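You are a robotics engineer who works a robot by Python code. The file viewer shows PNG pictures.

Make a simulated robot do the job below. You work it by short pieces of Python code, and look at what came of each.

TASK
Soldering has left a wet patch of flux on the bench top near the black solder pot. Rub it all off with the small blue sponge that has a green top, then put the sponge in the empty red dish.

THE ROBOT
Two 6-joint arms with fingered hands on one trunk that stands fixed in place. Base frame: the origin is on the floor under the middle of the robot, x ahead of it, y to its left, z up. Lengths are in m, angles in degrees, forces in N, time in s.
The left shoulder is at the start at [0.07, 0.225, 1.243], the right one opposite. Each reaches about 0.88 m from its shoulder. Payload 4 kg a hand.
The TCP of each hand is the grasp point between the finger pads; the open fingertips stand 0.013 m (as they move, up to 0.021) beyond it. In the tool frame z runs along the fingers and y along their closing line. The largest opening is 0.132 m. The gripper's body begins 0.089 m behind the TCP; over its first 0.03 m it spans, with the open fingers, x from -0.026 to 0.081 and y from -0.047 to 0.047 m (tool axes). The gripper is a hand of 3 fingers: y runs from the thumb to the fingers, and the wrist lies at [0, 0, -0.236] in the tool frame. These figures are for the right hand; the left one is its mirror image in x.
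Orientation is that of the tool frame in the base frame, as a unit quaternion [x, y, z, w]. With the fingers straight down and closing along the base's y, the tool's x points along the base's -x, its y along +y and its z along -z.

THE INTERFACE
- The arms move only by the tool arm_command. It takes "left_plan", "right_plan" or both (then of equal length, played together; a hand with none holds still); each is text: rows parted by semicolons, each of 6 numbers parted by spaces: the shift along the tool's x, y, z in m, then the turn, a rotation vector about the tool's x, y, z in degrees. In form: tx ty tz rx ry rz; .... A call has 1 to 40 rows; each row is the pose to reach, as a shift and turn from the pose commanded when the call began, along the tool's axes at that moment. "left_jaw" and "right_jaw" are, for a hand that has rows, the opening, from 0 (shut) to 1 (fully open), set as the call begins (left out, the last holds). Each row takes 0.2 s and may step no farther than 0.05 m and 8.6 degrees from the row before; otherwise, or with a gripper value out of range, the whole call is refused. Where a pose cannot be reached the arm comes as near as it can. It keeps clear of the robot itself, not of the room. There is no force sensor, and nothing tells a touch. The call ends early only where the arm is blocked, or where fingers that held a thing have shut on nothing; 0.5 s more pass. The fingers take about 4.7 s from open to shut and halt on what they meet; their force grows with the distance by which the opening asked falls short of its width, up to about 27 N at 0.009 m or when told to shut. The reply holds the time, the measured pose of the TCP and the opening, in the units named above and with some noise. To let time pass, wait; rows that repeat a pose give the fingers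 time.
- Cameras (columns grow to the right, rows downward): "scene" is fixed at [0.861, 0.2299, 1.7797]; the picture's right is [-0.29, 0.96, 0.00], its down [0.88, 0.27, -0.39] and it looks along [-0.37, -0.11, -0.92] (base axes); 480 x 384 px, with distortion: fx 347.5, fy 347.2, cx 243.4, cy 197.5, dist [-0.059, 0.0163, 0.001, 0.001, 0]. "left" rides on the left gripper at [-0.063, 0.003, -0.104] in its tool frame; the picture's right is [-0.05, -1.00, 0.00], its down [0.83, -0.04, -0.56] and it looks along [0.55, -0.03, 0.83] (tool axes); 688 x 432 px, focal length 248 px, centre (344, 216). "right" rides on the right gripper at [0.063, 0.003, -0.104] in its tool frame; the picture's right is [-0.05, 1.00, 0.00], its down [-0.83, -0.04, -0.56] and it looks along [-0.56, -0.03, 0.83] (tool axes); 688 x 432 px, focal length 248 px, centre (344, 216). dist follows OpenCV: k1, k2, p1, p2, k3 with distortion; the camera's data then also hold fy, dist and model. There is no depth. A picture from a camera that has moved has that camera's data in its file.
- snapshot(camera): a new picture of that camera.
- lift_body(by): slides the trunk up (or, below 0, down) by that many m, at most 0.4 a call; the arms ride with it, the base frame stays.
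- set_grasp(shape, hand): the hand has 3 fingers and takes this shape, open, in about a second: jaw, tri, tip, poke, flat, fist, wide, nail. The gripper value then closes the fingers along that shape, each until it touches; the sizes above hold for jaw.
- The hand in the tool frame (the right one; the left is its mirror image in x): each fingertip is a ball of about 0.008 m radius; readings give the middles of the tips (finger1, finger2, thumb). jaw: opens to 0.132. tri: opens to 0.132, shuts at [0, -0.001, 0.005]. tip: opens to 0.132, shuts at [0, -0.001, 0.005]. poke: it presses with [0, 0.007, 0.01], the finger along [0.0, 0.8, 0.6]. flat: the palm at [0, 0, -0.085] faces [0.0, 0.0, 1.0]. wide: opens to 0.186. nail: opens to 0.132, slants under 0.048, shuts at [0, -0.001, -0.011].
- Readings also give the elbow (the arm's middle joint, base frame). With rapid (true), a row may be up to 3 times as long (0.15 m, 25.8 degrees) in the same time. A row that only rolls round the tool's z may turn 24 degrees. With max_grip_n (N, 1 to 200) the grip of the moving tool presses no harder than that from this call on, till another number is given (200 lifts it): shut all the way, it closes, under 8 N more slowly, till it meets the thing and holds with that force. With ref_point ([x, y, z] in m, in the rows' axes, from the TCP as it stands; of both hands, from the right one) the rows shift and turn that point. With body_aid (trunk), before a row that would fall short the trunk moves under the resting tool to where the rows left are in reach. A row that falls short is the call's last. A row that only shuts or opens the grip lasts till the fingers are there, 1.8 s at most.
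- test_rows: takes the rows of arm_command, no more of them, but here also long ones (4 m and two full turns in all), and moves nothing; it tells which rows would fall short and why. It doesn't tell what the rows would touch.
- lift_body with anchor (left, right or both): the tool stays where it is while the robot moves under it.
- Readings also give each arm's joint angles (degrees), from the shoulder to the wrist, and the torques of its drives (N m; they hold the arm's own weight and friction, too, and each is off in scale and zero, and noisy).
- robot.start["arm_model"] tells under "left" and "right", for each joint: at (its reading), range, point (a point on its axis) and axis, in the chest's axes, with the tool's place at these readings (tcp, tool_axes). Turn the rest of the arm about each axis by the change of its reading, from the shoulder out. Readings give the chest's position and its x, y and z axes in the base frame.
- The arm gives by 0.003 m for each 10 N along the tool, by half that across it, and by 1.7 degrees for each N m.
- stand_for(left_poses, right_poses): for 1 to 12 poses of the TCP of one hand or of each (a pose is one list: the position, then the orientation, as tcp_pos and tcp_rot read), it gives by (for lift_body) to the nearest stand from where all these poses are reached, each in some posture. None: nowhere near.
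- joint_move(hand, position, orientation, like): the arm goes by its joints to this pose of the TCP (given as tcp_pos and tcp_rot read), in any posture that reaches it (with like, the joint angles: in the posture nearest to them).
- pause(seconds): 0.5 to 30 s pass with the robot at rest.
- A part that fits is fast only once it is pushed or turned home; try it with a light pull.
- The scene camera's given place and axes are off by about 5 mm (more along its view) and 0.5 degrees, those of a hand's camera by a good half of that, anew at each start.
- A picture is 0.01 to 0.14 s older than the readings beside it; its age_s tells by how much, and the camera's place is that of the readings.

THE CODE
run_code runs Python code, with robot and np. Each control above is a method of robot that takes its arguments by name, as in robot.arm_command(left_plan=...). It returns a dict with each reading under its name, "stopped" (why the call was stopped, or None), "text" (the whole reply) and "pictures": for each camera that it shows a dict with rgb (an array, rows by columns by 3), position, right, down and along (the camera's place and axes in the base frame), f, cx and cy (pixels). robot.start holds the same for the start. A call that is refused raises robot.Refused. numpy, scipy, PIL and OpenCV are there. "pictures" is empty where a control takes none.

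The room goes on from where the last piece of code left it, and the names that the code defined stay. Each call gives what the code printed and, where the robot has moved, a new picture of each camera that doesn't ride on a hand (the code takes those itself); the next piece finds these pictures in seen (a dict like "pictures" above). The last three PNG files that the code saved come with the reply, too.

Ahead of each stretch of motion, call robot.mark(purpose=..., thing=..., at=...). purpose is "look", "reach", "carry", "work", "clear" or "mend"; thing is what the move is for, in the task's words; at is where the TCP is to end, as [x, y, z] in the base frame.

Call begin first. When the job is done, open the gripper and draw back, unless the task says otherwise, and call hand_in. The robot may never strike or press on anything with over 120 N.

Request:
begin()

```text
The code runs in /workdir/runs/start0.
clock: 0.0
left_tcp_pos: [0.4645, 0.3619, 1.0906]
left_tcp_rot: [0.006, 1.0, 0.002, 0.005]
left_width: 0.1319
left_shape: jaw
left_fingertips: [[-0.0115, 0.0739, 0.0047], [0.0115, 0.074, 0.0052], [-0.0002, -0.0751, 0.0041]]
left_joint angles: [165.9, 37.4, 0.0, 113.5, -44.8, -56.4, 106.5]
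left_joint torques: [9.91, -6.19, -0.45, -4.98, 0.02, -0.03, 0.01]
left_elbow: [0.1597, 0.4245, 1.4822]
right_tcp_pos: [0.6153, -0.112, 1.0519]
right_tcp_rot: [0.004, 1.0, -0.003, 0.0]
right_width: 0.1319
right_shape: jaw
right_fingertips: [[0.0115, 0.0732, 0.0047], [-0.012, 0.0738, 0.0045], [0.0, -0.0751, 0.0044]]
right_joint angles: [135.8, -15.8, 0.0, 77.7, 12.9, -56.5, -85.3]
right_joint torques: [16.68, 2.82, 1.07, -5.03, -0.06, -0.03, 0.2]
right_elbow: [0.3074, -0.1349, 1.4447]
trunk travel left (down, up): [-0.776, 0.064]
chest position: [0.0242, -0.0001, 1.2424]
chest axes: [[0.9998, 0.0001, -0.0191], [-0.0001, 1.0, -0.0001], [0.0191, 0.0001, 0.9998]]
at 0 s; pictures: scene
```

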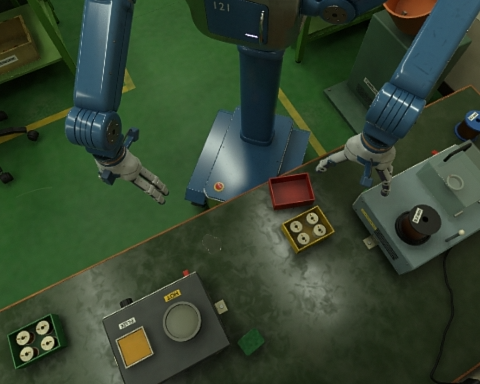

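```python
from PIL import Image
import cv2
print(robot.start.keys())
print(robot.start['arm_model'])
P={}
for c in ['scene','left','right']:
    r=robot.snapshot(camera=c)
    p=r['pictures'][c]; P[c]=p
    print(c,{k:v for k,v in p.items() if k!='rgb'})
    im=Image.fromarray(p['rgb'])
    s=3 if c=='scene' else 2
    im.resize((im.width*s,im.height*s),Image.BICUBIC).save(f'{c}0.png')
```

```text
dict_keys(['stopped', 'text', 'clock', 'left_tcp_pos', 'left_tcp_rot', 'left_width', 'left_shape', 'left_fingertips', 'left_joint angles', 'left_joint torques', 'left_elbow', 'right_tcp_pos', 'right_tcp_rot', 'right_width', 'right_shape', 'right_fingertips', 'right_joint angles', 'right_joint torques', 'right_elbow', 'trunk travel left (down, up)', 'chest position', 'chest axes', 'pictures', 'arm_model'])
{'left': {'at': [165.94, 37.38, 0.0, 113.53, -44.77, -56.4, 106.47], 'range': [[-66.0, 170.0], [-23.0, 147.0], [0.0, 0.0], [2.0, 144.0], [-164.0, 164.0], [-115.0, 115.0], [-172.0, 172.0]], 'point': [[0.0462, 0.1548, 0.0014], [0.0462, 0.2248, 0.0014], [0.0634, 0.2836, 0.0763], [0.1329, 0.4206, 0.2444], [0.233, 0.4127, 0.2108], [0.4105, 0.3604, 0.0996], [0.4132, 0.3606, 0.0447]], 'axis': [[0.0, -1.0, -0.0001], [-0.9745, 0.0, 0.2243], [0.0, 0.0, 0.0], [-0.1362, 0.7947, -0.5915], [-0.8223, 0.2423, 0.5149], [-0.2924, -0.9561, -0.017], [-0.0484, -0.003, 0.9988]], 'slides': [False, False, False, False, False, False, False], 'tcp': [0.422, 0.3611, -0.1364], 'tool_axes': [[-0.9988, 0.0098, -0.0484], [0.0097, 0.9999, 0.0034], [0.0484, 0.003, -0.9988]]}, 'right': {'at': [135.79, -15.79, 0.0, 77.74, 12.88, -56.55, -85.35], 'range': [[-66.0, 170.0], [-23.0, 147.0], [0.0, 0.0], [2.0, 144.0], [-164.0, 164.0], [-115.0, 115.0], [-172.0, 172.0]], 'point': [[0.0462, -0.1552, 0.0013], [0.0462, -0.2252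, 0.0013], [0.1098, -0.1988, 0.0693], [0.2802, -0.1374, 0.2074], [0.3815, -0.1236, 0.1797], [0.5656, -0.1111, 0.0677], [0.5678, -0.1114, 0.0128]], 'axis': [[0.0, -1.0, -0.0001], [0.73, 0.0001, -0.6834], [0.0, 0.0, 0.0], [-0.186, 0.9623, -0.1985], [0.853, 0.0578, -0.5187], [0.0726, -0.9973, 0.0082], [0.0391, -0.0053, -0.9992]], 'slides': [False, False, False, False, False, False, False], 'tcp': [0.5749, -0.1123, -0.1684], 'tool_axes': [[-0.9992, 0.0083, -0.0391], [0.0085, 1.0, -0.005], [0.0391, -0.0053, -0.9992]]}}
scene {'position': array([0.861 , 0.2299, 1.7797]), 'right': array([-0.2926,  0.9562,  0.    ]), 'down': array([ 0.8803,  0.2693, -0.3906]), 'along': array([-0.3735, -0.1143, -0.9206]), 'f': 347.5, 'cx': 243.4, 'cy': 197.5, 'fy': 347.2, 'dist': array([-0.059 ,  0.0163,  0.001 ,  0.001 ,  0.    ]), 'model': 'radial', 'age_s': 0.045}
left {'position': array([0.5272, 0.3645, 1.1941]), 'right': array([ 0.042 , -0.9991, -0.0025]), 'down': array([-0.8365, -0.0365,  0.5468]), 'along': array([-0.5464, -0.0209, -0.8373]), 'f': 247.7, 'cx': 344.0, 'cy': 216.0, 'age_s': 0.032}
right {'position': array([ 0.5526, -0.1077,  1.1548]), 'right': array([ 0.0599,  0.9982, -0.0039]), 'down': array([ 0.8304, -0.0477,  0.5551]), 'along': array([ 0.5539, -0.0365, -0.8318]), 'f': 247.7, 'cx': 344.0, 'cy': 216.0, 'age_s': 0.027}
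at 0 s; pictures: scene0.png, left0.png, right0.png
```

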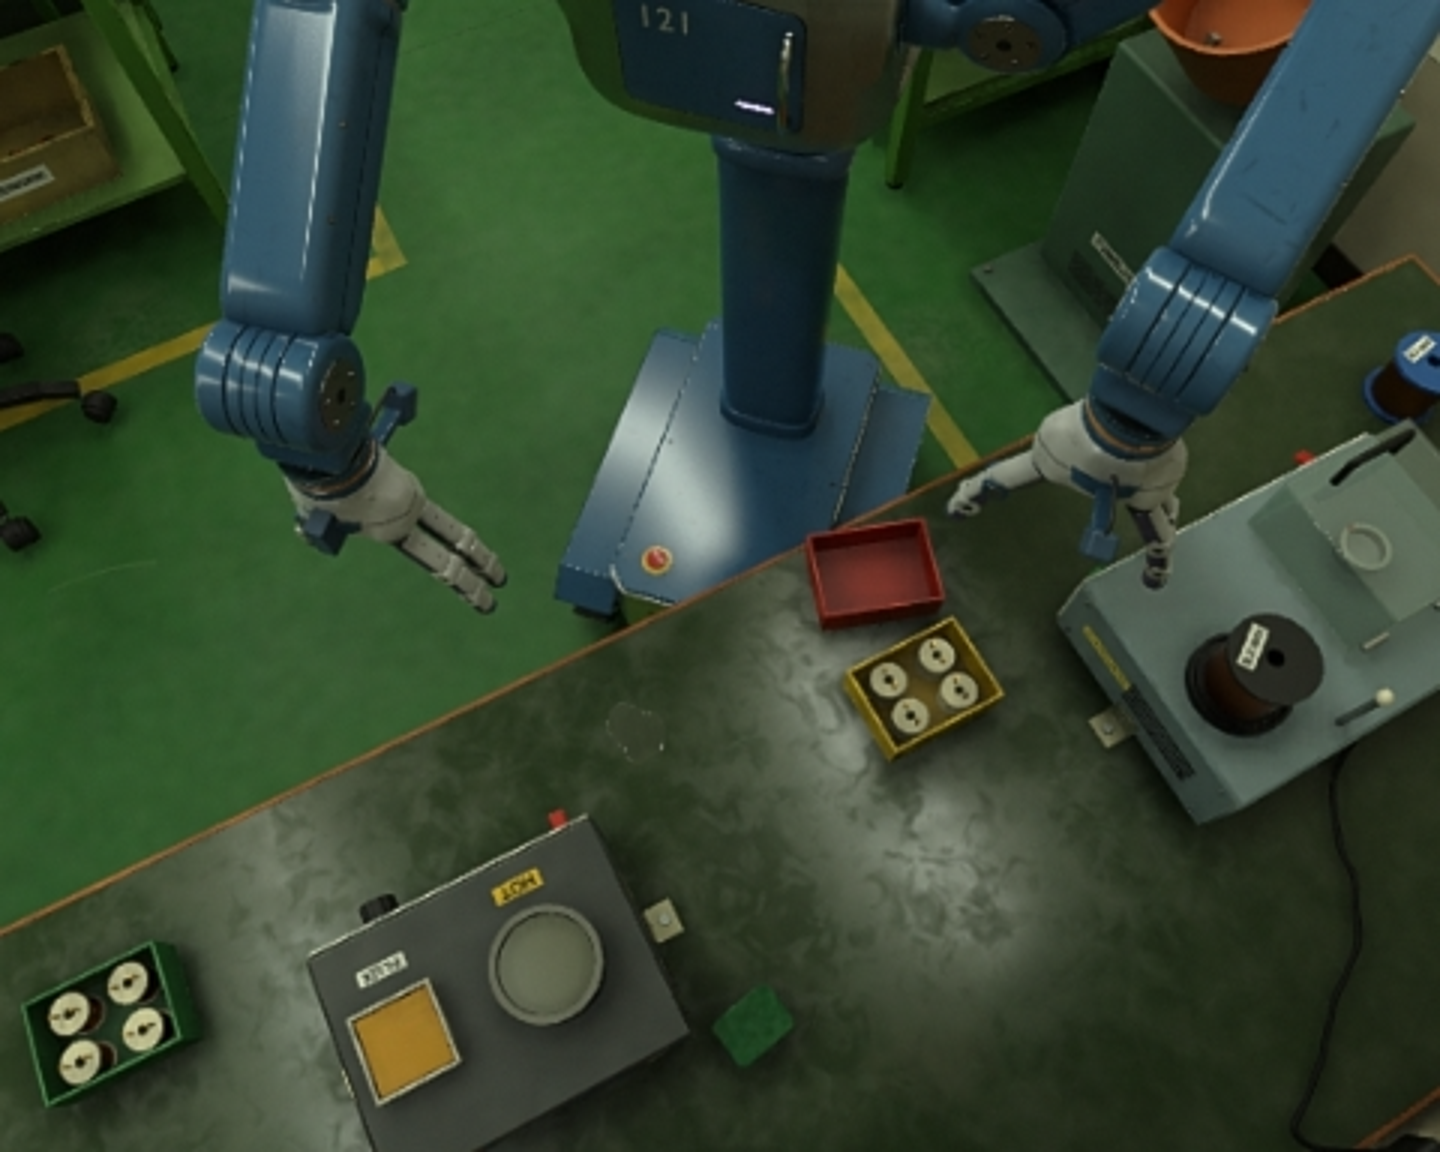

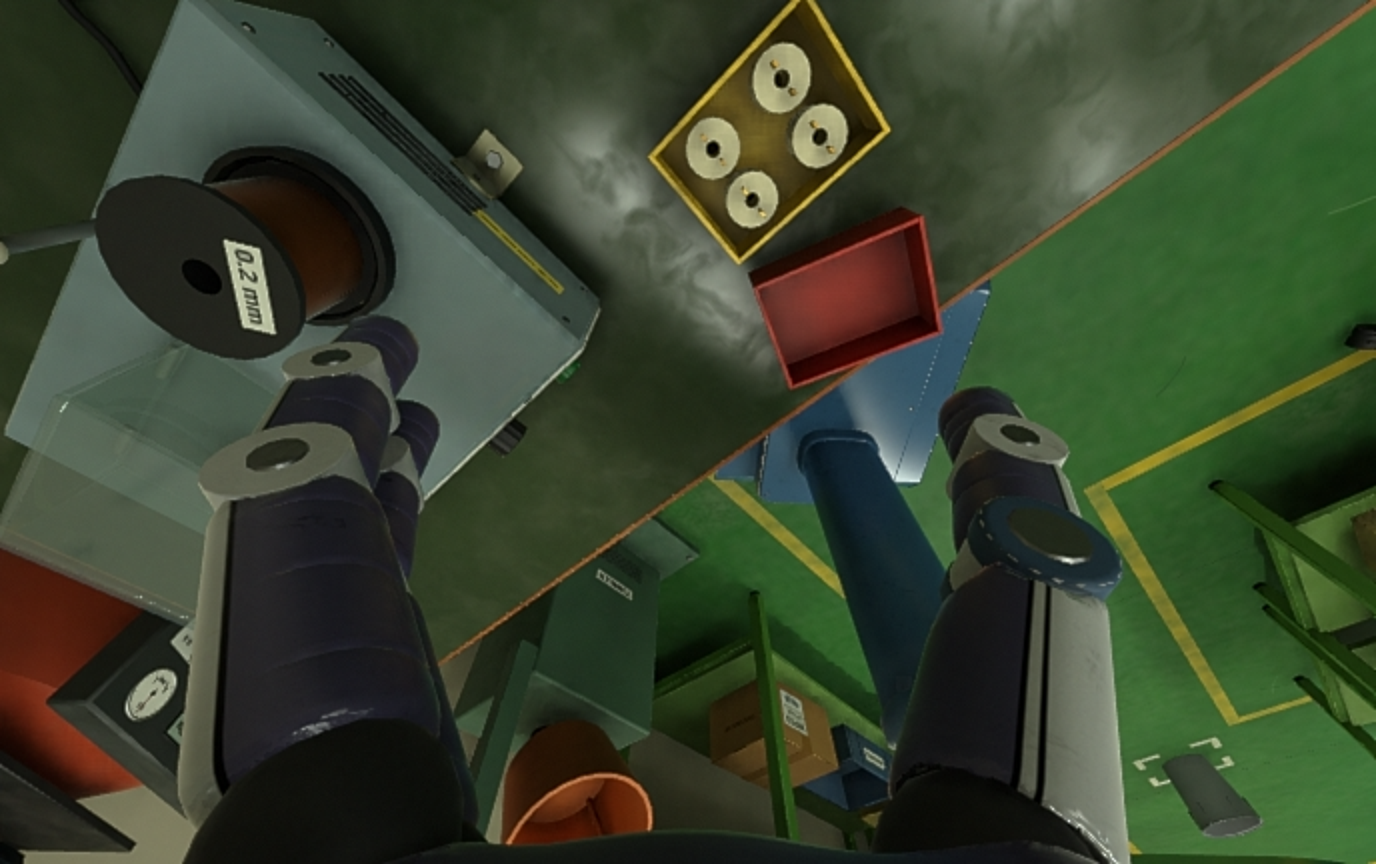

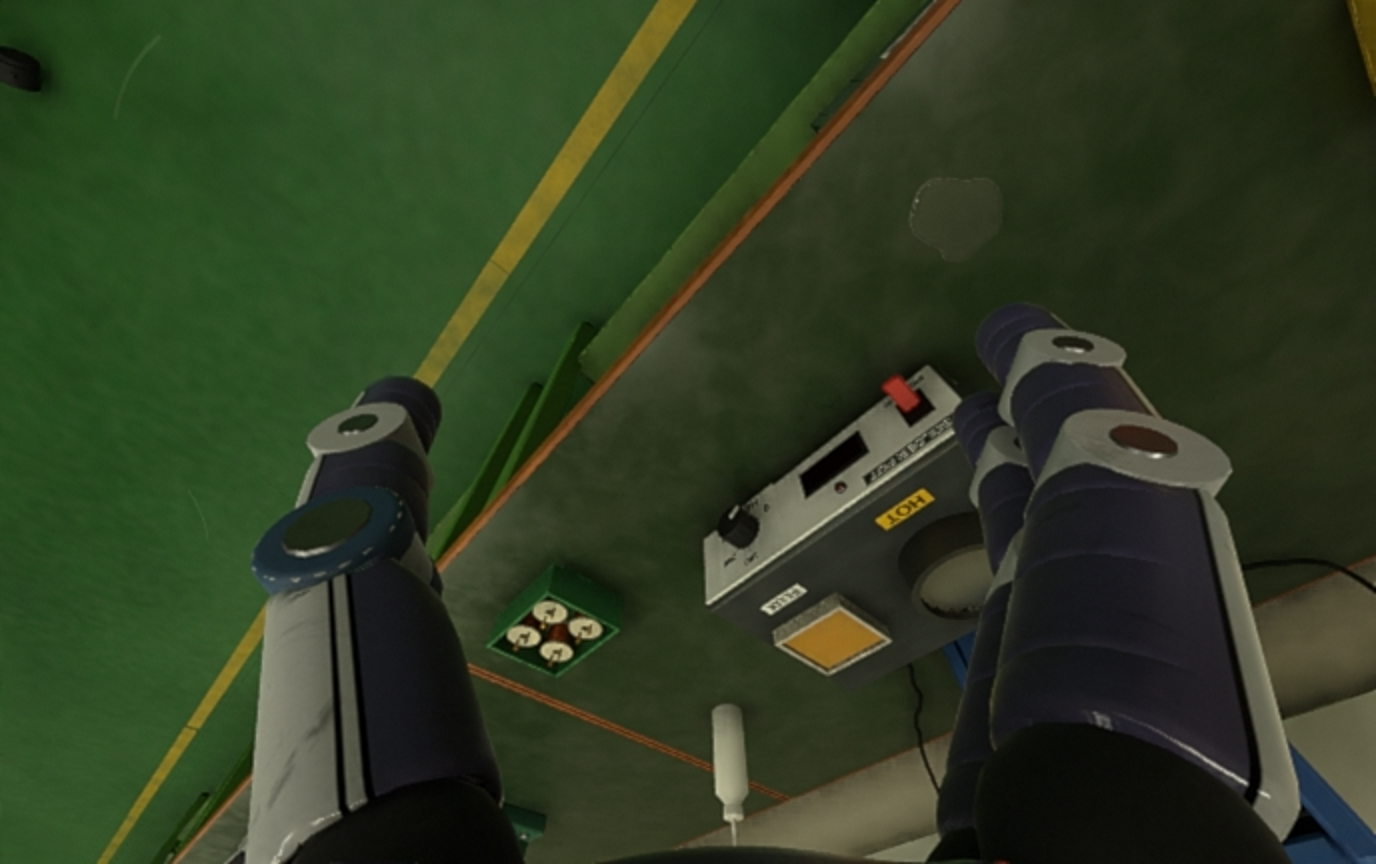

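```python
from scipy.spatial.transform import Rotation as R, Slerp
def ray(p,u,v):
    if 'dist' in p:
        K=np.array([[p['f'],0,p['cx']],[0,p['fy'],p['cy']],[0,0,1]])
        x,y=cv2.undistortPoints(np.array([[[u,v]]],float),K,np.array(p['dist']))[0,0]
    else:
        x,y=(u-p['cx'])/p['f'],(v-p['cy'])/p['f']
    d=p['along']+x*p['right']+y*p['down']
    return np.array(p['position']),d/np.linalg.norm(d)
def onz(p,u,v,z):
    o,d=ray(p,u,v); return o+d*(z-o[2])/d[2]
def tri(*obs):
    A=np.zeros((3,3));b=np.zeros(3);rs=[]
    for p,u,v in obs:
        o,d=ray(p,u,v);M=np.eye(3)-np.outer(d,d);A+=M;b+=M@o;rs.append((o,M))
    x=np.linalg.solve(A,b)
    return x.round(4),[round(float(np.linalg.norm(M@(x-o))),4) for o,M in rs]
def proj(p,X):
    d=np.array(X)-p['position'];x,y,z=d@p['right'],d@p['down'],d@p['along']
    x/=z;y/=z
    if 'dist' in p:
        k1,k2,p1,p2,k3=p['dist'];r2=x*x+y*y;f=1+k1*r2+k2*r2*r2
        x,y=x*f+2*p1*x*y+p2*(r2+2*x*x),y*f+p1*(r2+2*y*y)+2*p2*x*y
    return np.array([p['cx']+p['f']*x,p['cy']+p.get('fy',p['f'])*y])
def crop(p,u0,v0,u1,v1,s,name,gain=1.0):
    a=p['rgb'] if isinstance(p,dict) else p
    a=np.clip(a[v0:v1,u0:u1].astype(float)*gain,0,255).astype(np.uint8)
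    im=Image.fromarray(a); im.resize((im.width*s,im.height*s),Image.BICUBIC).save(name)
def avg(c,n=8):
    ps=[robot.snapshot(camera=c)['pictures'][c] for _ in range(n)]
    p=dict(ps[-1]);p['rgb']=np.mean([q['rgb'].astype(float) for q in ps],0)
    for k in ['position','right','down','along']: p[k]=np.mean([q[k] for q in ps],0)
    return p
S=lambda u,v:(P['scene'],(u+.5)/3-.5,(v+.5)/3-.5)
L=lambda u,v:(P['left'],(u+.5)/2-.5,(v+.5)/2-.5)
Rr=lambda u,v:(P['right'],(u+.5)/2-.5,(v+.5)/2-.5)
print('patch',tri(S(636,730),Rr(956,215)))
print('bolt',tri(S(1109,729),L(494,159)))
print('dish',tri(S(806,537),L(941,332)),tri(S(924,519),L(791,388)),tri(S(944,597),L(753,288)),tri(S(822,620),L(922,216)))
print('yellow',tri(S(845,677),L(889,130)),tri(S(950,618),L(739,262)),tri(S(1003,692),L(650,157)))
print('pot corner',tri(S(308,957),Rr(708,604)),'switch',tri(S(557,818),Rr(897,388)))
print('flux',tri(S(349,1019),Rr(775,643)),tri(S(428,980),Rr(842,607)),tri(S(461,1062),Rr(891,639)),tri(S(380,1104),Rr(829,675)))
A0={c:avg(c) for c in ['scene','left','right']}
crop(A0['scene'],170,210,330,380,7,'a.png',1.6)
crop(A0['right'],420,60,540,160,9,'b.png',2)
print(robot.snapshot(camera='scene')['clock'])
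```

```text
patch (array([0.6267, 0.0632, 0.8009]), [0.0017, 0.0017])
bolt (array([0.4916, 0.5024, 0.7956]), [0.0008, 0.0008])
dish (array([0.3934, 0.166 , 0.8323]), [0.0016, 0.0016]) (array([0.3445, 0.2756, 0.842 ]), [0.0008, 0.0008]) (array([0.4205, 0.314 , 0.8359]), [0.0001, 0.0001]) (array([0.4742, 0.2042, 0.8284]), [0.0019, 0.0019])
yellow (array([0.5233, 0.2399, 0.8257]), [0.0027, 0.0027]) (array([0.4364, 0.3252, 0.8271]), [0.0002, 0.0002]) (array([0.5009, 0.3885, 0.8389]), [0.0, 0.0])
pot corner (array([ 0.9102, -0.1163,  0.8854]), [0.0031, 0.0031]) switch (array([0.7342, 0.0291, 0.8397]), [0.0023, 0.0023])
flux (array([ 0.9423, -0.0595,  0.9023]), [0.0018, 0.0018]) (array([ 0.8952, -0.0093,  0.9041]), [0.003, 0.003]) (array([0.9436, 0.0381, 0.9017]), [0.0028, 0.0028]) (array([ 0.9908, -0.0099,  0.9044]), [0.0024, 0.0024])
Traceback (most recent call last):
  File "code2", line 47, in <module>
    print(robot.snapshot(camera='scene')['clock'])
          ~~~~~~~~~~~~~~~~~~~~~~~~~~~~~~^^^^^^^^^
KeyError: 'clock'
at 0 s; pictures: a.png, b.png
```

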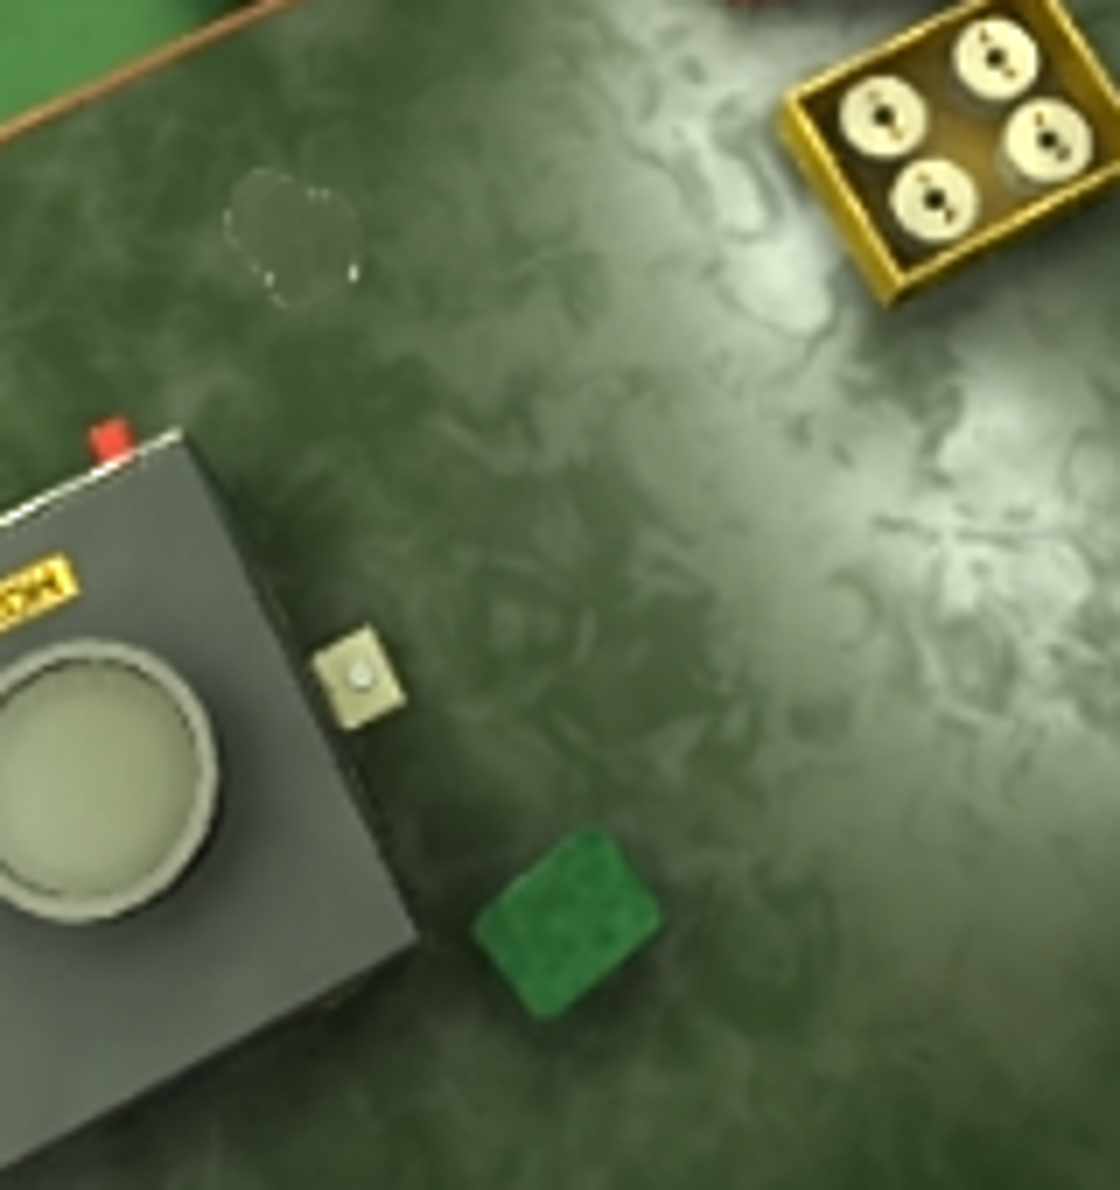

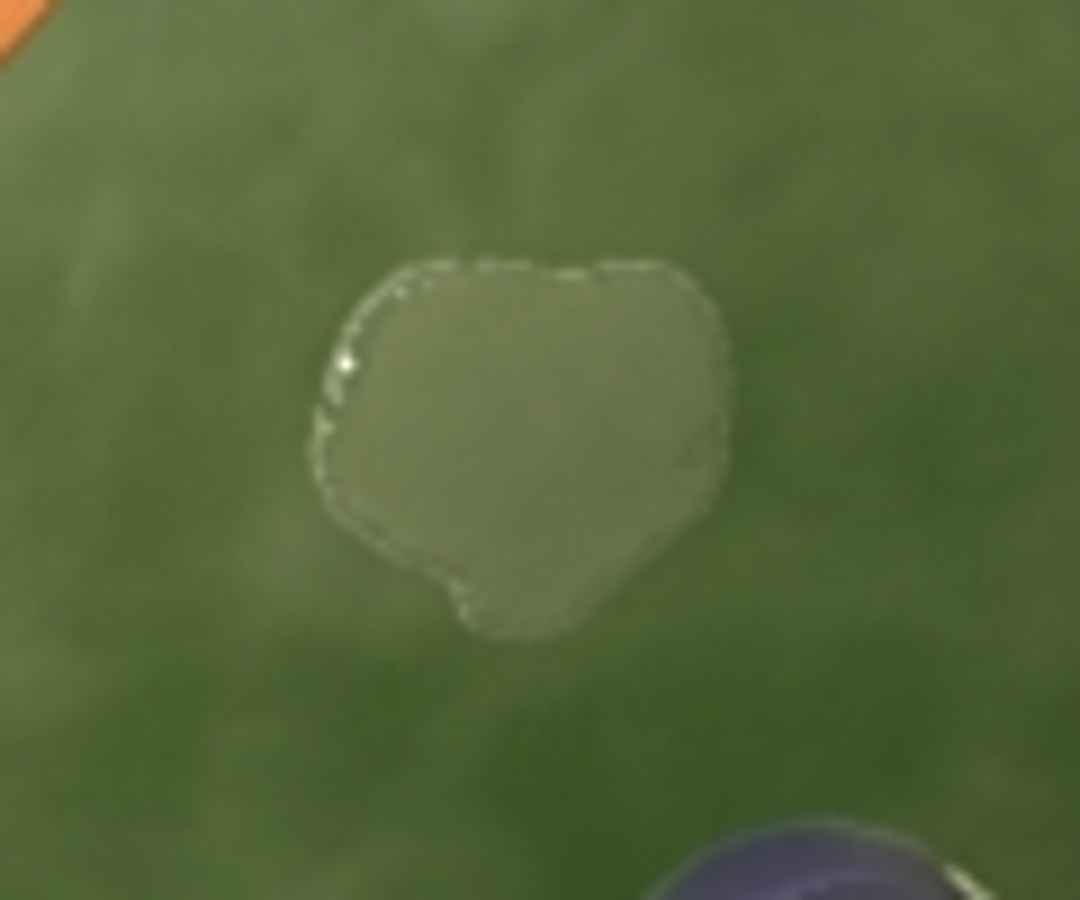

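```python
C=lambda u,v:(P['scene'],170+(u+.5)/7-.5,210+(v+.5)/7-.5)
sp=np.array([onz(*C(u,v),0.825) for u,v in [(468,925),(597,820),(668,916),(541,1026)]])
print(sp.round(4),sp.mean(0),np.linalg.norm(sp-np.roll(sp,1,0),axis=1))
e=(sp[1]-sp[0]+sp[2]-sp[3]);print('long axis',np.degrees(np.arctan2(e[1],e[0])))
print('pot',onz(*C(420,938),0.885),onz(*C(182,432),0.885))
print('bracket',onz(*C(360,678),0.80))
D=lambda u,v:(P['right'],420+(u+.5)/9-.5,60+(v+.5)/9-.5)
pt=np.array([onz(*D(u,v),0.797) for u,v in [(420,262),(570,272),(670,262),(725,330),(730,440),(705,510),(570,630),(490,638),(445,580),(340,520),(310,450),(345,330)]])
print(pt.round(4),pt.min(0),pt.max(0))
print('edge',onz(*S(0,935),.797),onz(*S(630,632),.797),onz(*S(1030,438),.797))
def down(yaw):  # tool y at base angle 90+yaw
    return R.from_euler('z',yaw,degrees=True)*R.from_quat([0,1,0,0])
for hand in ['left','right']:
  for yaw in [-180,-123,-90,-33,0,57,90,147]:
    out=[]
    for pos in [[*sp.mean(0)[:2],0.815],[.627,.063,.815],[.408,.24,.82]]:
        try:
            r=robot.stand_for(**{hand+'_poses':[list(pos)+list(down(yaw).as_quat())]})
            out.append(r.get('by'))
        except Exception as ex: out.append(str(ex))
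    print(hand,yaw,out)
print(r)
```

```text
[[0.8622 0.2114 0.825 ]
 [0.8133 0.2462 0.825 ]
 [0.8378 0.2804 0.825 ]
 [0.8871 0.2468 0.825 ]] [0.85008976 0.24620879 0.825     ] [0.04326648 0.05998317 0.0420932  0.0596826 ]
long axis 145.10213500026563
pot [0.87090107 0.1981424  0.885     ] [0.73144219 0.06143391 0.885     ]
bracket [0.78881501 0.14406277 0.8       ]
[[0.6027 0.0459 0.797 ]
 [0.6052 0.0677 0.797 ]
 [0.6048 0.0817 0.797 ]
 [0.6143 0.0921 0.797 ]
 [0.6295 0.0971 0.797 ]
 [0.6394 0.0962 0.797 ]
 [0.6562 0.0803 0.797 ]
 [0.6567 0.0681 0.797 ]
 [0.6475 0.0592 0.797 ]
 [0.6376 0.0413 0.797 ]
 [0.6272 0.0349 0.797 ]
 [0.611  0.037  0.797 ]] [0.6026624  0.03490406 0.797     ] [0.65674557 0.09712374 0.797     ]
edge [ 0.98815875 -0.43914974  0.797     ] [0.53255376 0.02260269 0.797     ] [0.18820343 0.36761722 0.797     ]
left -180 [None, -0.1, 0.0]
left -123 [None, -0.1, 0.0]
left -90 [None, -0.1, 0.0]
left -33 [None, -0.1, 0.0]
left 0 [None, -0.1, 0.0]
left 57 [None, -0.1, 0.0]
left 90 [None, -0.1, 0.0]
left 147 [None, -0.1, 0.0]
right -180 [None, None, None]
right -123 [None, None, None]
right -90 [None, None, None]
right -33 [None, None, None]
right 0 [None, None, None]
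right 57 [None, None, None]
right 90 [None, None, None]
right 147 [None, None, None]
{'stopped': None, 'text': 'by: None', 'by': None, 'pictures': {}}
at 0 s; pictures: scene
```

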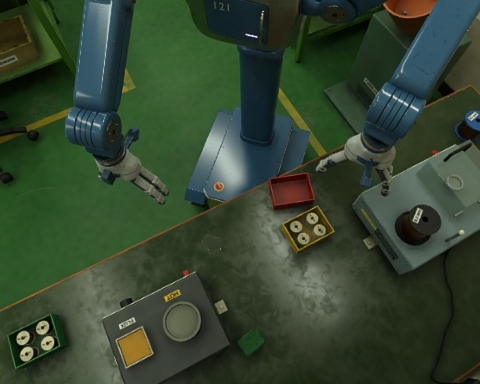

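```python
def ori(yaw,tilt):  # fingers lean by tilt toward base direction yaw; closing line level
    return R.from_euler('z',yaw,degrees=True)*R.from_euler('y',-tilt,degrees=True)*R.from_quat([0,1,0,0])
print(ori(-35,45).as_matrix().T.round(3))
for yaw in [-35,-25,-15,0]:
    out=[]
    for tilt in [35,40,45,50,55,60,65,70]:
        r=robot.stand_for(left_poses=[[.85,.246,.818]+list(ori(yaw,tilt).as_quat())])
        out.append((tilt,r['by']))
    print(yaw,out)
AM=robot.start['arm_model']
def fk(hand,q,chest,axes):
    m=AM[hand];Rm=np.eye(3);t=np.zeros(3);pts=[]
    for i in range(7):
        p=np.array(m['point'][i]);a=np.array(m['axis'][i])
        pts.append(Rm@p+t)
        if np.linalg.norm(a)==0: continue
        Ri=R.from_rotvec(a/np.linalg.norm(a)*np.radians(q[i]-m['at'][i])).as_matrix()
        t=t+Rm@(p-Ri@p);Rm=Rm@Ri
    Cx=np.array(axes).T
    return Cx@(Rm@np.array(m['tcp'])+t)+chest,Cx@Rm@np.array(m['tool_axes']).T,np.array([Cx@p+chest for p in pts])
st=robot.start
ch=np.array(st['chest position']);ax=st['chest axes']
print(fk('left',st['left_joint angles'],ch,ax))
for e in [2,5,10,15,20,30,40]:
    q=list(st['left_joint angles']);q[3]=e
    pts=fk('left',q,ch,ax)[2];print(e,np.linalg.norm(pts[5]-pts[1]))
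```

```text
[[-0.579  0.406 -0.707]
 [ 0.574  0.819  0.   ]
 [ 0.579 -0.406 -0.707]]
-35 [(35, None), (40, None), (45, None), (50, None), (55, None), (60, None), (65, None), (70, None)]
-25 [(35, None), (40, None), (45, None), (50, None), (55, None), (60, -0.3), (65, -0.3), (70, -0.3)]
-15 [(35, None), (40, None), (45, None), (50, -0.3), (55, -0.3), (60, -0.3), (65, -0.3), (70, -0.3)]
0 [(35, None), (40, None), (45, None), (50, -0.2), (55, -0.3), (60, -0.3), (65, -0.3), (70, -0.3)]
(array([0.4435706 , 0.36122644, 1.09773808]), array([[-0.99953615,  0.00902473,  0.02915738],
       [ 0.00906107,  0.9999068 ,  0.00307232],
       [-0.02915918,  0.00326135, -0.99952903]]), array([[0.07040202, 0.15470476, 1.24290182],
       [0.07039502, 0.22470476, 1.24289482],
       [0.08906332, 0.28354079, 1.3174125 ],
       [0.16185116, 0.42062718, 1.48404054],
       [0.26128325, 0.41276365, 1.44851015],
       [0.4366173 , 0.36050933, 1.33391157],
       [0.43825959, 0.36071331, 1.27897074]]))
2 0.6408535452806873
5 0.6419121052119793
10 0.6426985672727935
15 0.6422616775581467
20 0.6406022678566905
30 0.6336308487389684
40 0.6218373816326133
at 0 s; pictures: scene
```

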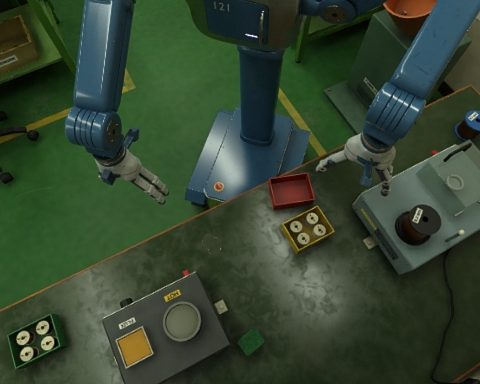

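```python
from PIL import ImageDraw
im=Image.fromarray(A0['scene']['rgb'].astype(np.uint8)).resize((1440,1152),Image.BICUBIC);d=ImageDraw.Draw(im)
for h in ['left','right']:
    Rm=R.from_quat(st[h+'_tcp_rot'])
    for t in list(st[h+'_fingertips'])+[[0,0,-.236]]:
        u,v=(proj(P['scene'],np.array(st[h+'_tcp_pos'])+Rm.apply(t))+.5)*3
        d.ellipse([u-4,v-4,u+4,v+4],outline='red')
im.crop((150,250,1350,700)).save('a.png')
def rows(p0,R0,poses):
    out=[]
    for p,Rm in poses:
        t=R0.inv().apply(np.array(p)-p0);rv=(R0.inv()*Rm).as_rotvec(degrees=True)
        out.append(' '.join(f'{x:.5f}' for x in t)+' '+' '.join(f'{x:.3f}' for x in rv))
    return '; '.join(out)
pL=np.array(st['left_tcp_pos']);RL=R.from_quat(st['left_tcp_rot'])
for yaw,tilt in [(-35,40),(-35,45),(-35,50),(-35,55),(-35,60),(-25,45),(-25,50),(0,35),(0,40)]:
    r=robot.test_rows(left_plan=rows(pL,RL,[([.85,.246,.818],ori(yaw,tilt))]))
    print(yaw,tilt,r['text'])
```

```text
-35 40 left hand would fall short: row 1 (row 1: the arm is stretched; short by 0.076 m and 8.0 degrees; no clear posture reaches the last pose from here; with body_aid the robot looks for a place from which the rows are in reach)
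left fingertips at the last pose, as now bent (base frame): [[0.902, 0.3, 0.823], [0.887, 0.31, 0.808], [0.809, 0.183, 0.816]]
-35 45 left hand would fall short: row 1 (row 1: the arm is stretched; short by 0.068 m and 8.0 degrees; no clear posture reaches the last pose from here; with body_aid the robot looks for a place from which the rows are in reach)
left fingertips at the last pose, as now bent (base frame): [[0.902, 0.3, 0.824], [0.888, 0.31, 0.807], [0.809, 0.183, 0.816]]
-35 50 left hand would fall short: row 1 (row 1: the arm is stretched; short by 0.061 m and 8.0 degrees; the last pose is in reach with the trunk moved by -0.25 m; with body_aid the robot looks for a place from which the rows are in reach)
left fingertips at the last pose, as now bent (base frame): [[0.901, 0.3, 0.825], [0.889, 0.309, 0.807], [0.809, 0.183, 0.816]]
-35 55 left hand would fall short: row 1 (row 1: the arm is stretched; short by 0.057 m and 7.0 degrees; the last pose is in reach with the trunk moved by -0.2 m; with body_aid the robot looks for a place from which the rows are in reach)
left fingertips at the last pose, as now bent (base frame): [[0.901, 0.301, 0.826], [0.89, 0.309, 0.807], [0.809, 0.183, 0.817]]
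-35 60 left hand would fall short: row 1 (row 1: the arm is stretched; short by 0.055 m and 8.0 degrees; the last pose is in reach with the trunk moved by -0.2 m; with body_aid the robot looks for a place from which the rows are in reach)
left fingertips at the last pose, as now bent (base frame): [[0.9, 0.301, 0.827], [0.89, 0.308, 0.806], [0.809, 0.183, 0.817]]
-25 45 left hand would fall short: row 1 (row 1: the arm is stretched; short by 0.05 m and 5.0 degrees; the last pose is in reach with the trunk moved by -0.15 m; with body_aid the robot looks for a place from which the rows are in reach)
left fingertips at the last pose, as now bent (base frame): [[0.891, 0.308, 0.824], [0.876, 0.315, 0.807], [0.821, 0.177, 0.816]]
-25 50 left hand would fall short: row 1 (row 1: the arm is stretched; short by 0.042 m and 5.0 degrees; the last pose is in reach with the trunk moved by -0.15 m; with body_aid the robot looks for a place from which the rows are in reach)
left fingertips at the last pose, as now bent (base frame): [[0.891, 0.309, 0.825], [0.877, 0.315, 0.807], [0.821, 0.177, 0.816]]
0 35 left hand would fall short: row 1 (row 1: the arm is stretched; short by 0.054 m and 3.0 degrees; the last pose is in reach with the trunk moved by -0.2 m; with body_aid the robot looks for a place from which the rows are in reach)
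left fingertips at the last pose, as now bent (base frame): [[0.862, 0.32, 0.822], [0.842, 0.32, 0.808], [0.852, 0.171, 0.816]]
0 40 left hand would fall short: row 1 (row 1: the arm is stretched; short by 0.038 m and 3.0 degrees; the last pose is in reach with the trunk moved by -0.1 m; with body_aid the robot looks for a place from which the rows are in reach)
left fingertips at the last pose, as now bent (base frame): [[0.862, 0.32, 0.823], [0.843, 0.32, 0.807], [0.852, 0.171, 0.816]]
at 0 s; pictures: scene, a.png
```

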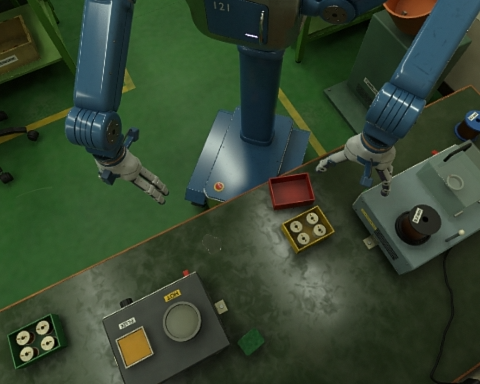

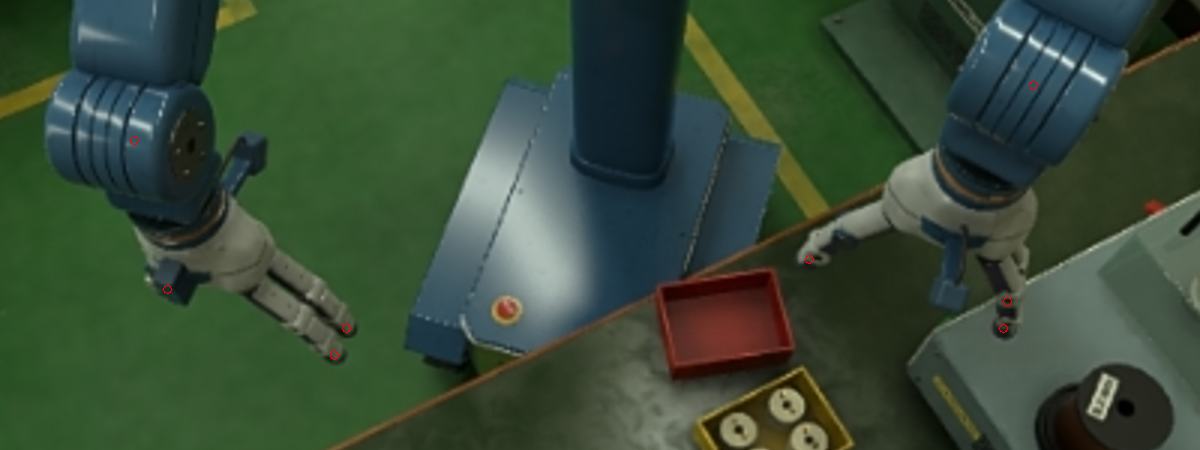

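```python
print('spool top',tri(S(1276,657),L(202,276)))
print('rod ball',tri(S(1385,697),L(0,252)))
print('winder corner',tri(S(1087,579),L(585,345)),tri(S(1058,617),L(600,305)))
print('guard',tri(S(1284,483),L(64,398)))
from scipy.optimize import least_squares
def fkb(hand,q,dz,lean=0.0191):
    # nominal upright kinematics, then the trunk's lean about the floor
    p,Rm,pts=fk(hand,q,ch,ax)
    Rl=R.from_euler('y',lean).as_matrix();o=np.array([0,0,dz])
    return Rl@(p+o),Rl@Rm,(pts+o)@Rl.T
print(fkb('left',st['left_joint angles'],0)[0],fkb('right',st['right_joint angles'],0)[0])
def ik(hand,p,Rm,dz,q0):
    idx=[0,1,3,4,5,6];rg=np.array(AM[hand]['range'])[idx]
    def f(x):
        q=np.zeros(7);q[idx]=x;a,b,_=fkb(hand,q,dz)
        return np.r_[a-p,0.2*(R.from_matrix(b)*Rm.inv()).as_rotvec()]
    s=least_squares(f,np.clip(np.array(q0)[idx],rg[:,0]+.01,rg[:,1]-.01),bounds=(rg[:,0],rg[:,1]),xtol=1e-12,ftol=1e-12,gtol=1e-14)
    q=np.zeros(7);q[idx]=s.x
    return q,np.linalg.norm(s.fun)
def sim(hand,path,dz,q):
    for p,Rm in path:
        q,e=ik(hand,np.array(p),Rm,dz,q);pts=fkb(hand,q,dz)[2]
        print(np.round(p,3),q.round(0),round(e,4),'elbow',pts[3].round(2),'wrist',pts[5].round(3))
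    return q
def lin(p0,R0,p1,R1,n):
    sl=Slerp([0,1],R.concatenate([R0,R1]))
    return [(np.array(p0)+(np.array(p1)-np.array(p0))*t,sl(t)) for t in np.arange(1,n+1)/n]
Rg=ori(-31,46);pg=np.array([.847,.248,.818])
pre=pg-Rg.apply([0,0,.075])+[0,0,.02]
dz=-.2
q=sim('left',lin(pL,RL,pre-[0,0,dz],Rg,8),0,st['left_joint angles'])
print();q=sim('left',lin(pre,Rg,pg,Rg,3),dz,q)
print();q=sim('left',lin(pg+[0,0,.08],Rg,[.63,.066,.818],ori(-50,46),4),dz+.08,q)
print();q=sim('left',lin([.63,.066,.9],ori(-50,46),[.408,.24,.9],ori(-65,46),4)+[([.408,.24,.82],ori(-65,46))],dz+.17,q)
sim('right',[(st['right_tcp_pos'],R.from_quat(st['right_tcp_rot']))],dz,st['right_joint angles'])
```

```text
spool top (array([0.4553, 0.5798, 0.9712]), [0.0003, 0.0003])
rod ball (array([0.4588, 0.6775, 0.9603]), [0.0005, 0.0005])
winder corner (array([0.4277, 0.4145, 0.9652]), [0.0024, 0.0024]) (array([0.3908, 0.4326, 0.7997]), [0.0008, 0.0008])
guard (array([0.4425, 0.493 , 1.1282]), [0.0375, 0.0375])
[0.46445521 0.36122644 1.08906617] [ 0.61645059 -0.11214449  1.05176071]
[0.507 0.351 1.091] [162.  33.   0. 110. -38. -49.  98.] 0.0 elbow [0.21 0.4  1.49] wrist [0.482 0.358 1.325]
[0.549 0.34  1.09 ] [158.  29.   0. 105. -31. -42.  90.] 0.0 elbow [0.23 0.38 1.49] wrist [0.502 0.356 1.322]
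[0.591 0.33  1.09 ] [154.  26.   0. 101. -22. -36.  79.] 0.0 elbow [0.25 0.37 1.48] wrist [0.523 0.355 1.315]
[0.633 0.319 1.09 ] [149.  24.   0.  95. -11. -32.  66.] 0.0 elbow [0.28 0.36 1.48] wrist [0.546 0.355 1.307]
[0.675 0.308 1.09 ] [144.  22.   0.  89.   3. -29.  51.] 0.0 elbow [0.3  0.34 1.46] wrist [0.57  0.356 1.297]
[0.717 0.297 1.09 ] [138.  20.   0.  82.  19. -29.  36.] 0.0 elbow [0.32 0.33 1.44] wrist [0.596 0.358 1.284]
[0.759 0.287 1.09 ] [132.  18.   0.  74.  33. -30.  21.] 0.0 elbow [0.35 0.32 1.42] wrist [0.625 0.36  1.27 ]
[0.801 0.276 1.09 ] [124.  16.   0.  63.  44. -34.  11.] 0.0 elbow [0.37 0.32 1.39] wrist [0.655 0.363 1.254]

[0.816 0.267 0.866] [118.  14.   0.  55.  46. -35.  12.] 0.0 elbow [0.38 0.3  1.16] wrist [0.67  0.354 1.03 ]
[0.832 0.257 0.842] [112.  12.   0.  48.  47. -36.  13.] 0.0 elbow [0.39 0.29 1.13] wrist [0.686 0.345 1.006]
[0.847 0.248 0.818] [105.  11.   0.  39.  47. -38.  17.] 0.0 elbow [0.4  0.29 1.09] wrist [0.701 0.336 0.982]

[0.793 0.202 0.878] [115.   9.   0.  64.  64. -30.  -7.] 0.0 elbow [0.39 0.28 1.22] wrist [0.655 0.302 1.042]
[0.738 0.157 0.858] [120.   6.   0.  80.  83. -29. -29.] 0.0 elbow [0.39 0.26 1.25] wrist [0.609 0.267 1.022]
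[0.684 0.111 0.838] [123.   1.   0.  92. 100. -31. -48.] 0.0 elbow [0.38 0.23 1.26] wrist [0.565 0.232 1.002]
[0.63  0.066 0.818] [123.  -6.   0. 101. 113. -37. -61.] 0.0 elbow [0.38 0.19 1.27] wrist [0.521 0.196 0.982]

[0.574 0.11  0.9  ] [125.   5.   0. 112. 111. -38. -75.] 0.0 elbow [0.38 0.26 1.37] wrist [0.474 0.247 1.064]
[0.519 0.153 0.9  ] [129.  22.   0. 120. 101. -32. -86.] 0.0 elbow [0.35 0.35 1.37] wrist [0.428 0.296 1.064]
[0.463 0.196 0.9  ] [135.  48.   0. 126.  74. -15. -82.] 0.0 elbow [0.27 0.47 1.34] wrist [0.382 0.346 1.064]
[0.408 0.24  0.9  ] [152.  90.   0. 126. -68. -32.  35.] 0.0189 elbow [0.12 0.55 1.2 ] wrist [0.36  0.387 1.061]
[0.408 0.24  0.82 ] [153. 118.   0. 120. -89. -46.  33.] 0.0 elbow [0.05 0.51 1.07] wrist [0.336 0.394 0.984]
[ 0.615 -0.112  1.052] [145. -13.   0.  57.  10. -87. -83.] 0.0 elbow [ 0.3  -0.15  1.28] wrist [ 0.615 -0.111  1.288]
at 0 s; pictures: none, as the robot has not moved
```

```python
def ease(n):
    t=np.arange(1,n+1)/n; return 0.5-0.5*np.cos(np.pi*t)
def seg(p0,R0,p1,R1,n):
    sl=Slerp([0,1],R.concatenate([R0,R1]))
    return [(np.array(p0)+(np.array(p1)-np.array(p0))*t,sl(min(t,1))) for t in ease(n)]
def show(r):
    for k in ['stopped','clock','left_tcp_pos','left_tcp_rot','left_width','left_fingertips','left_joint angles','left_joint torques','right_tcp_pos','chest position','chest axes']:
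        print(k,r.get(k))
def cur(r): return np.array(r['left_tcp_pos']),R.from_quat(r['left_tcp_rot'])
Rg=ori(-32,46)
pre=pg-Rg.apply([0,0,.09])+[0,0,.025]
hi=pre+[0,0,.2];print(hi)
plan=rows(pL,RL,seg(pL,RL,hi,Rg,13))
t=robot.test_rows(left_plan=plan);print(t['text'])
if 'short' not in t['text']:
    robot.mark(purpose='reach',thing='small blue sponge with a green top',at=[float(x) for x in hi])
    r=robot.arm_command(left_plan=plan,left_jaw=0.56);show(r)
    H1=avg('left',4);crop(H1,0,0,688,432,2,'a.png',1.3)
```

```text
[0.79209687 0.28230728 1.10551925]
every row is in reach
left fingertips at the last pose, as now bent (base frame): [[0.84, 0.339, 1.112], [0.825, 0.348, 1.094], [0.753, 0.217, 1.104]]
stopped None
clock 3.7
left_tcp_pos [0.7901, 0.2821, 1.106]
left_tcp_rot [0.253, 0.885, -0.108, 0.377]
left_width 0.0733
left_fingertips [[-0.0123, 0.0453, 0.0055], [0.0127, 0.0447, 0.0047], [-0.0007, -0.0458, 0.0038]]
left_joint angles [127.4, 17.8, 0.0, 64.6, 42.2, -35.4, 10.9]
left_joint torques [18.74, -2.44, -0.27, -7.16, 0.47, 0.07, 0.02]
right_tcp_pos [0.6157, -0.113, 1.051]
chest position [0.0244, -0.0002, 1.2424]
chest axes [[0.9998, 0.0001, -0.0192], [-0.0001, 1.0, 0.0], [0.0192, 0.0, 0.9998]]
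at 4 s; pictures: scene, a.png
```

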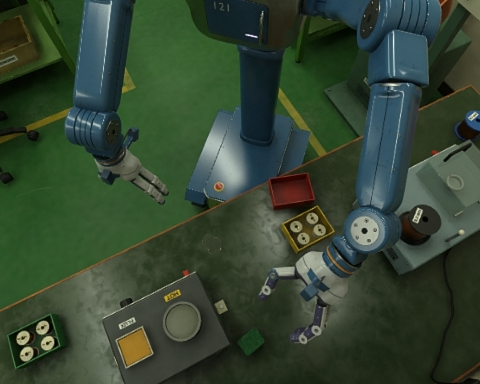

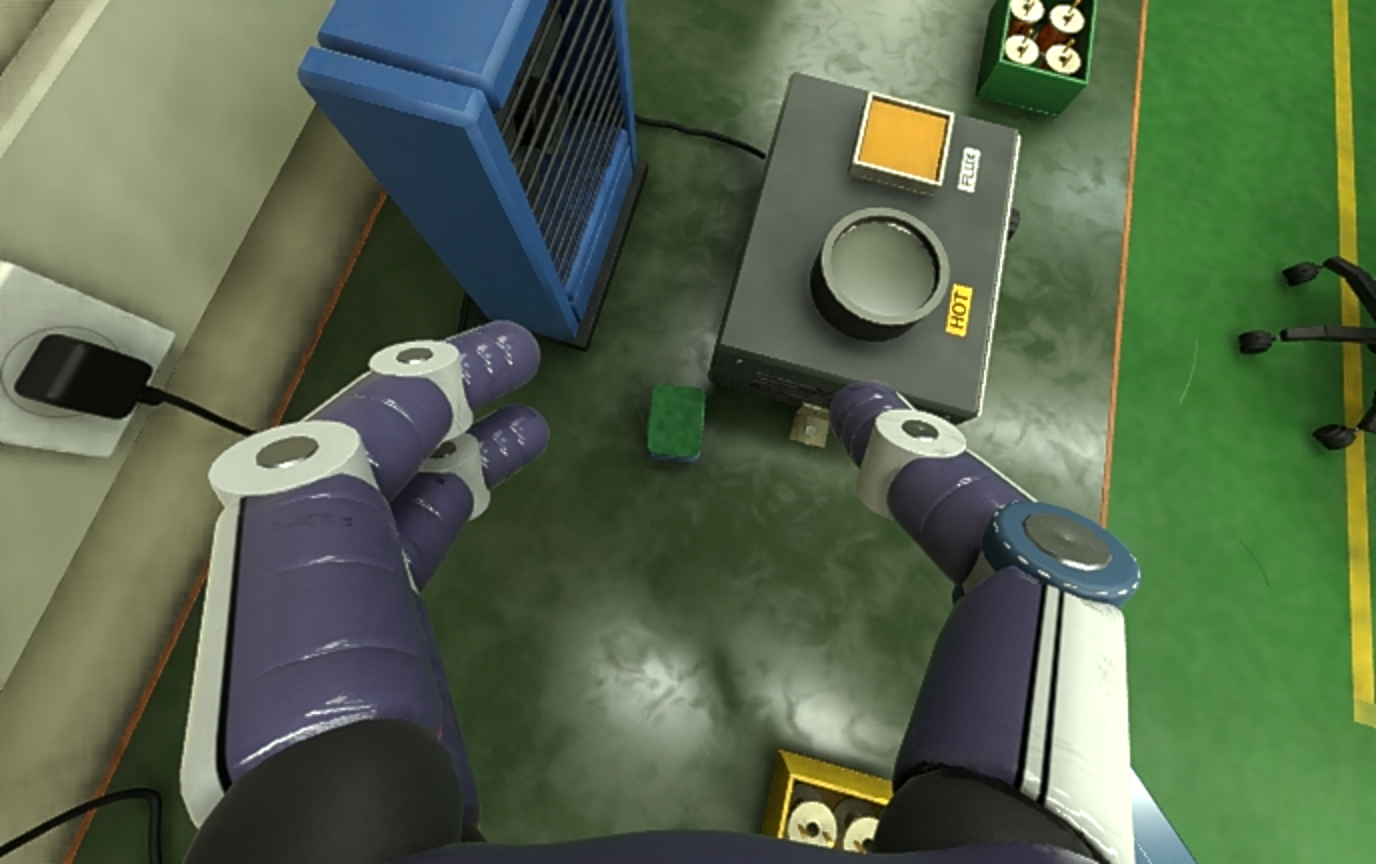

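```python
robot.mark(purpose='reach',thing='small blue sponge with a green top',at=[float(x) for x in pre])
r=robot.lift_body(by=-0.2,anchor='right');show(r);print(r['text'][:300])
H2=avg('left',6);crop(H2,0,0,688,432,2,'a.png',1.3)
u,v=proj(H2,[.85,.246,.82]).astype(int);print(u,v)
crop(H2,u-60,v-60,u+60,v+60,9,'b.png',1.8)
crop(H1,308,180,428,250,10,'c.png',1.8)
```

```text
stopped None
clock 7.1
left_tcp_pos [0.7898, 0.2838, 0.908]
left_tcp_rot [0.253, 0.885, -0.108, 0.377]
left_width 0.0733
left_fingertips [[-0.0123, 0.0453, 0.0055], [0.0127, 0.0447, 0.0047], [-0.0007, -0.0458, 0.0038]]
left_joint angles [126.8, 17.5, 0.0, 63.4, 41.9, -36.0, 11.6]
left_joint torques [19.26, -2.15, -0.41, -7.25, 0.51, 0.0, 0.04]
right_tcp_pos [0.6147, -0.1129, 1.0528]
chest position [0.0199, -0.0002, 1.0425]
chest axes [[0.9998, 0.0001, -0.0194], [-0.0001, 1.0, 0.0], [0.0194, 0.0, 0.9998]]
clock: 7.1
left_tcp_pos: [0.7898, 0.2838, 0.908]
left_tcp_rot: [0.253, 0.885, -0.108, 0.377]
left_width: 0.0733
left_shape: jaw
left_fingertips: [[-0.0123, 0.0453, 0.0055], [0.0127, 0.0447, 0.0047], [-0.0007, -0.0458, 0.0038]]
left_joint angles: [126.8, 17.5, 0.0, 63.4, 41.9, -36.0, 11.6]
left_joint
344 154
at 7 s; pictures: scene, a.png, b.png, c.png
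```

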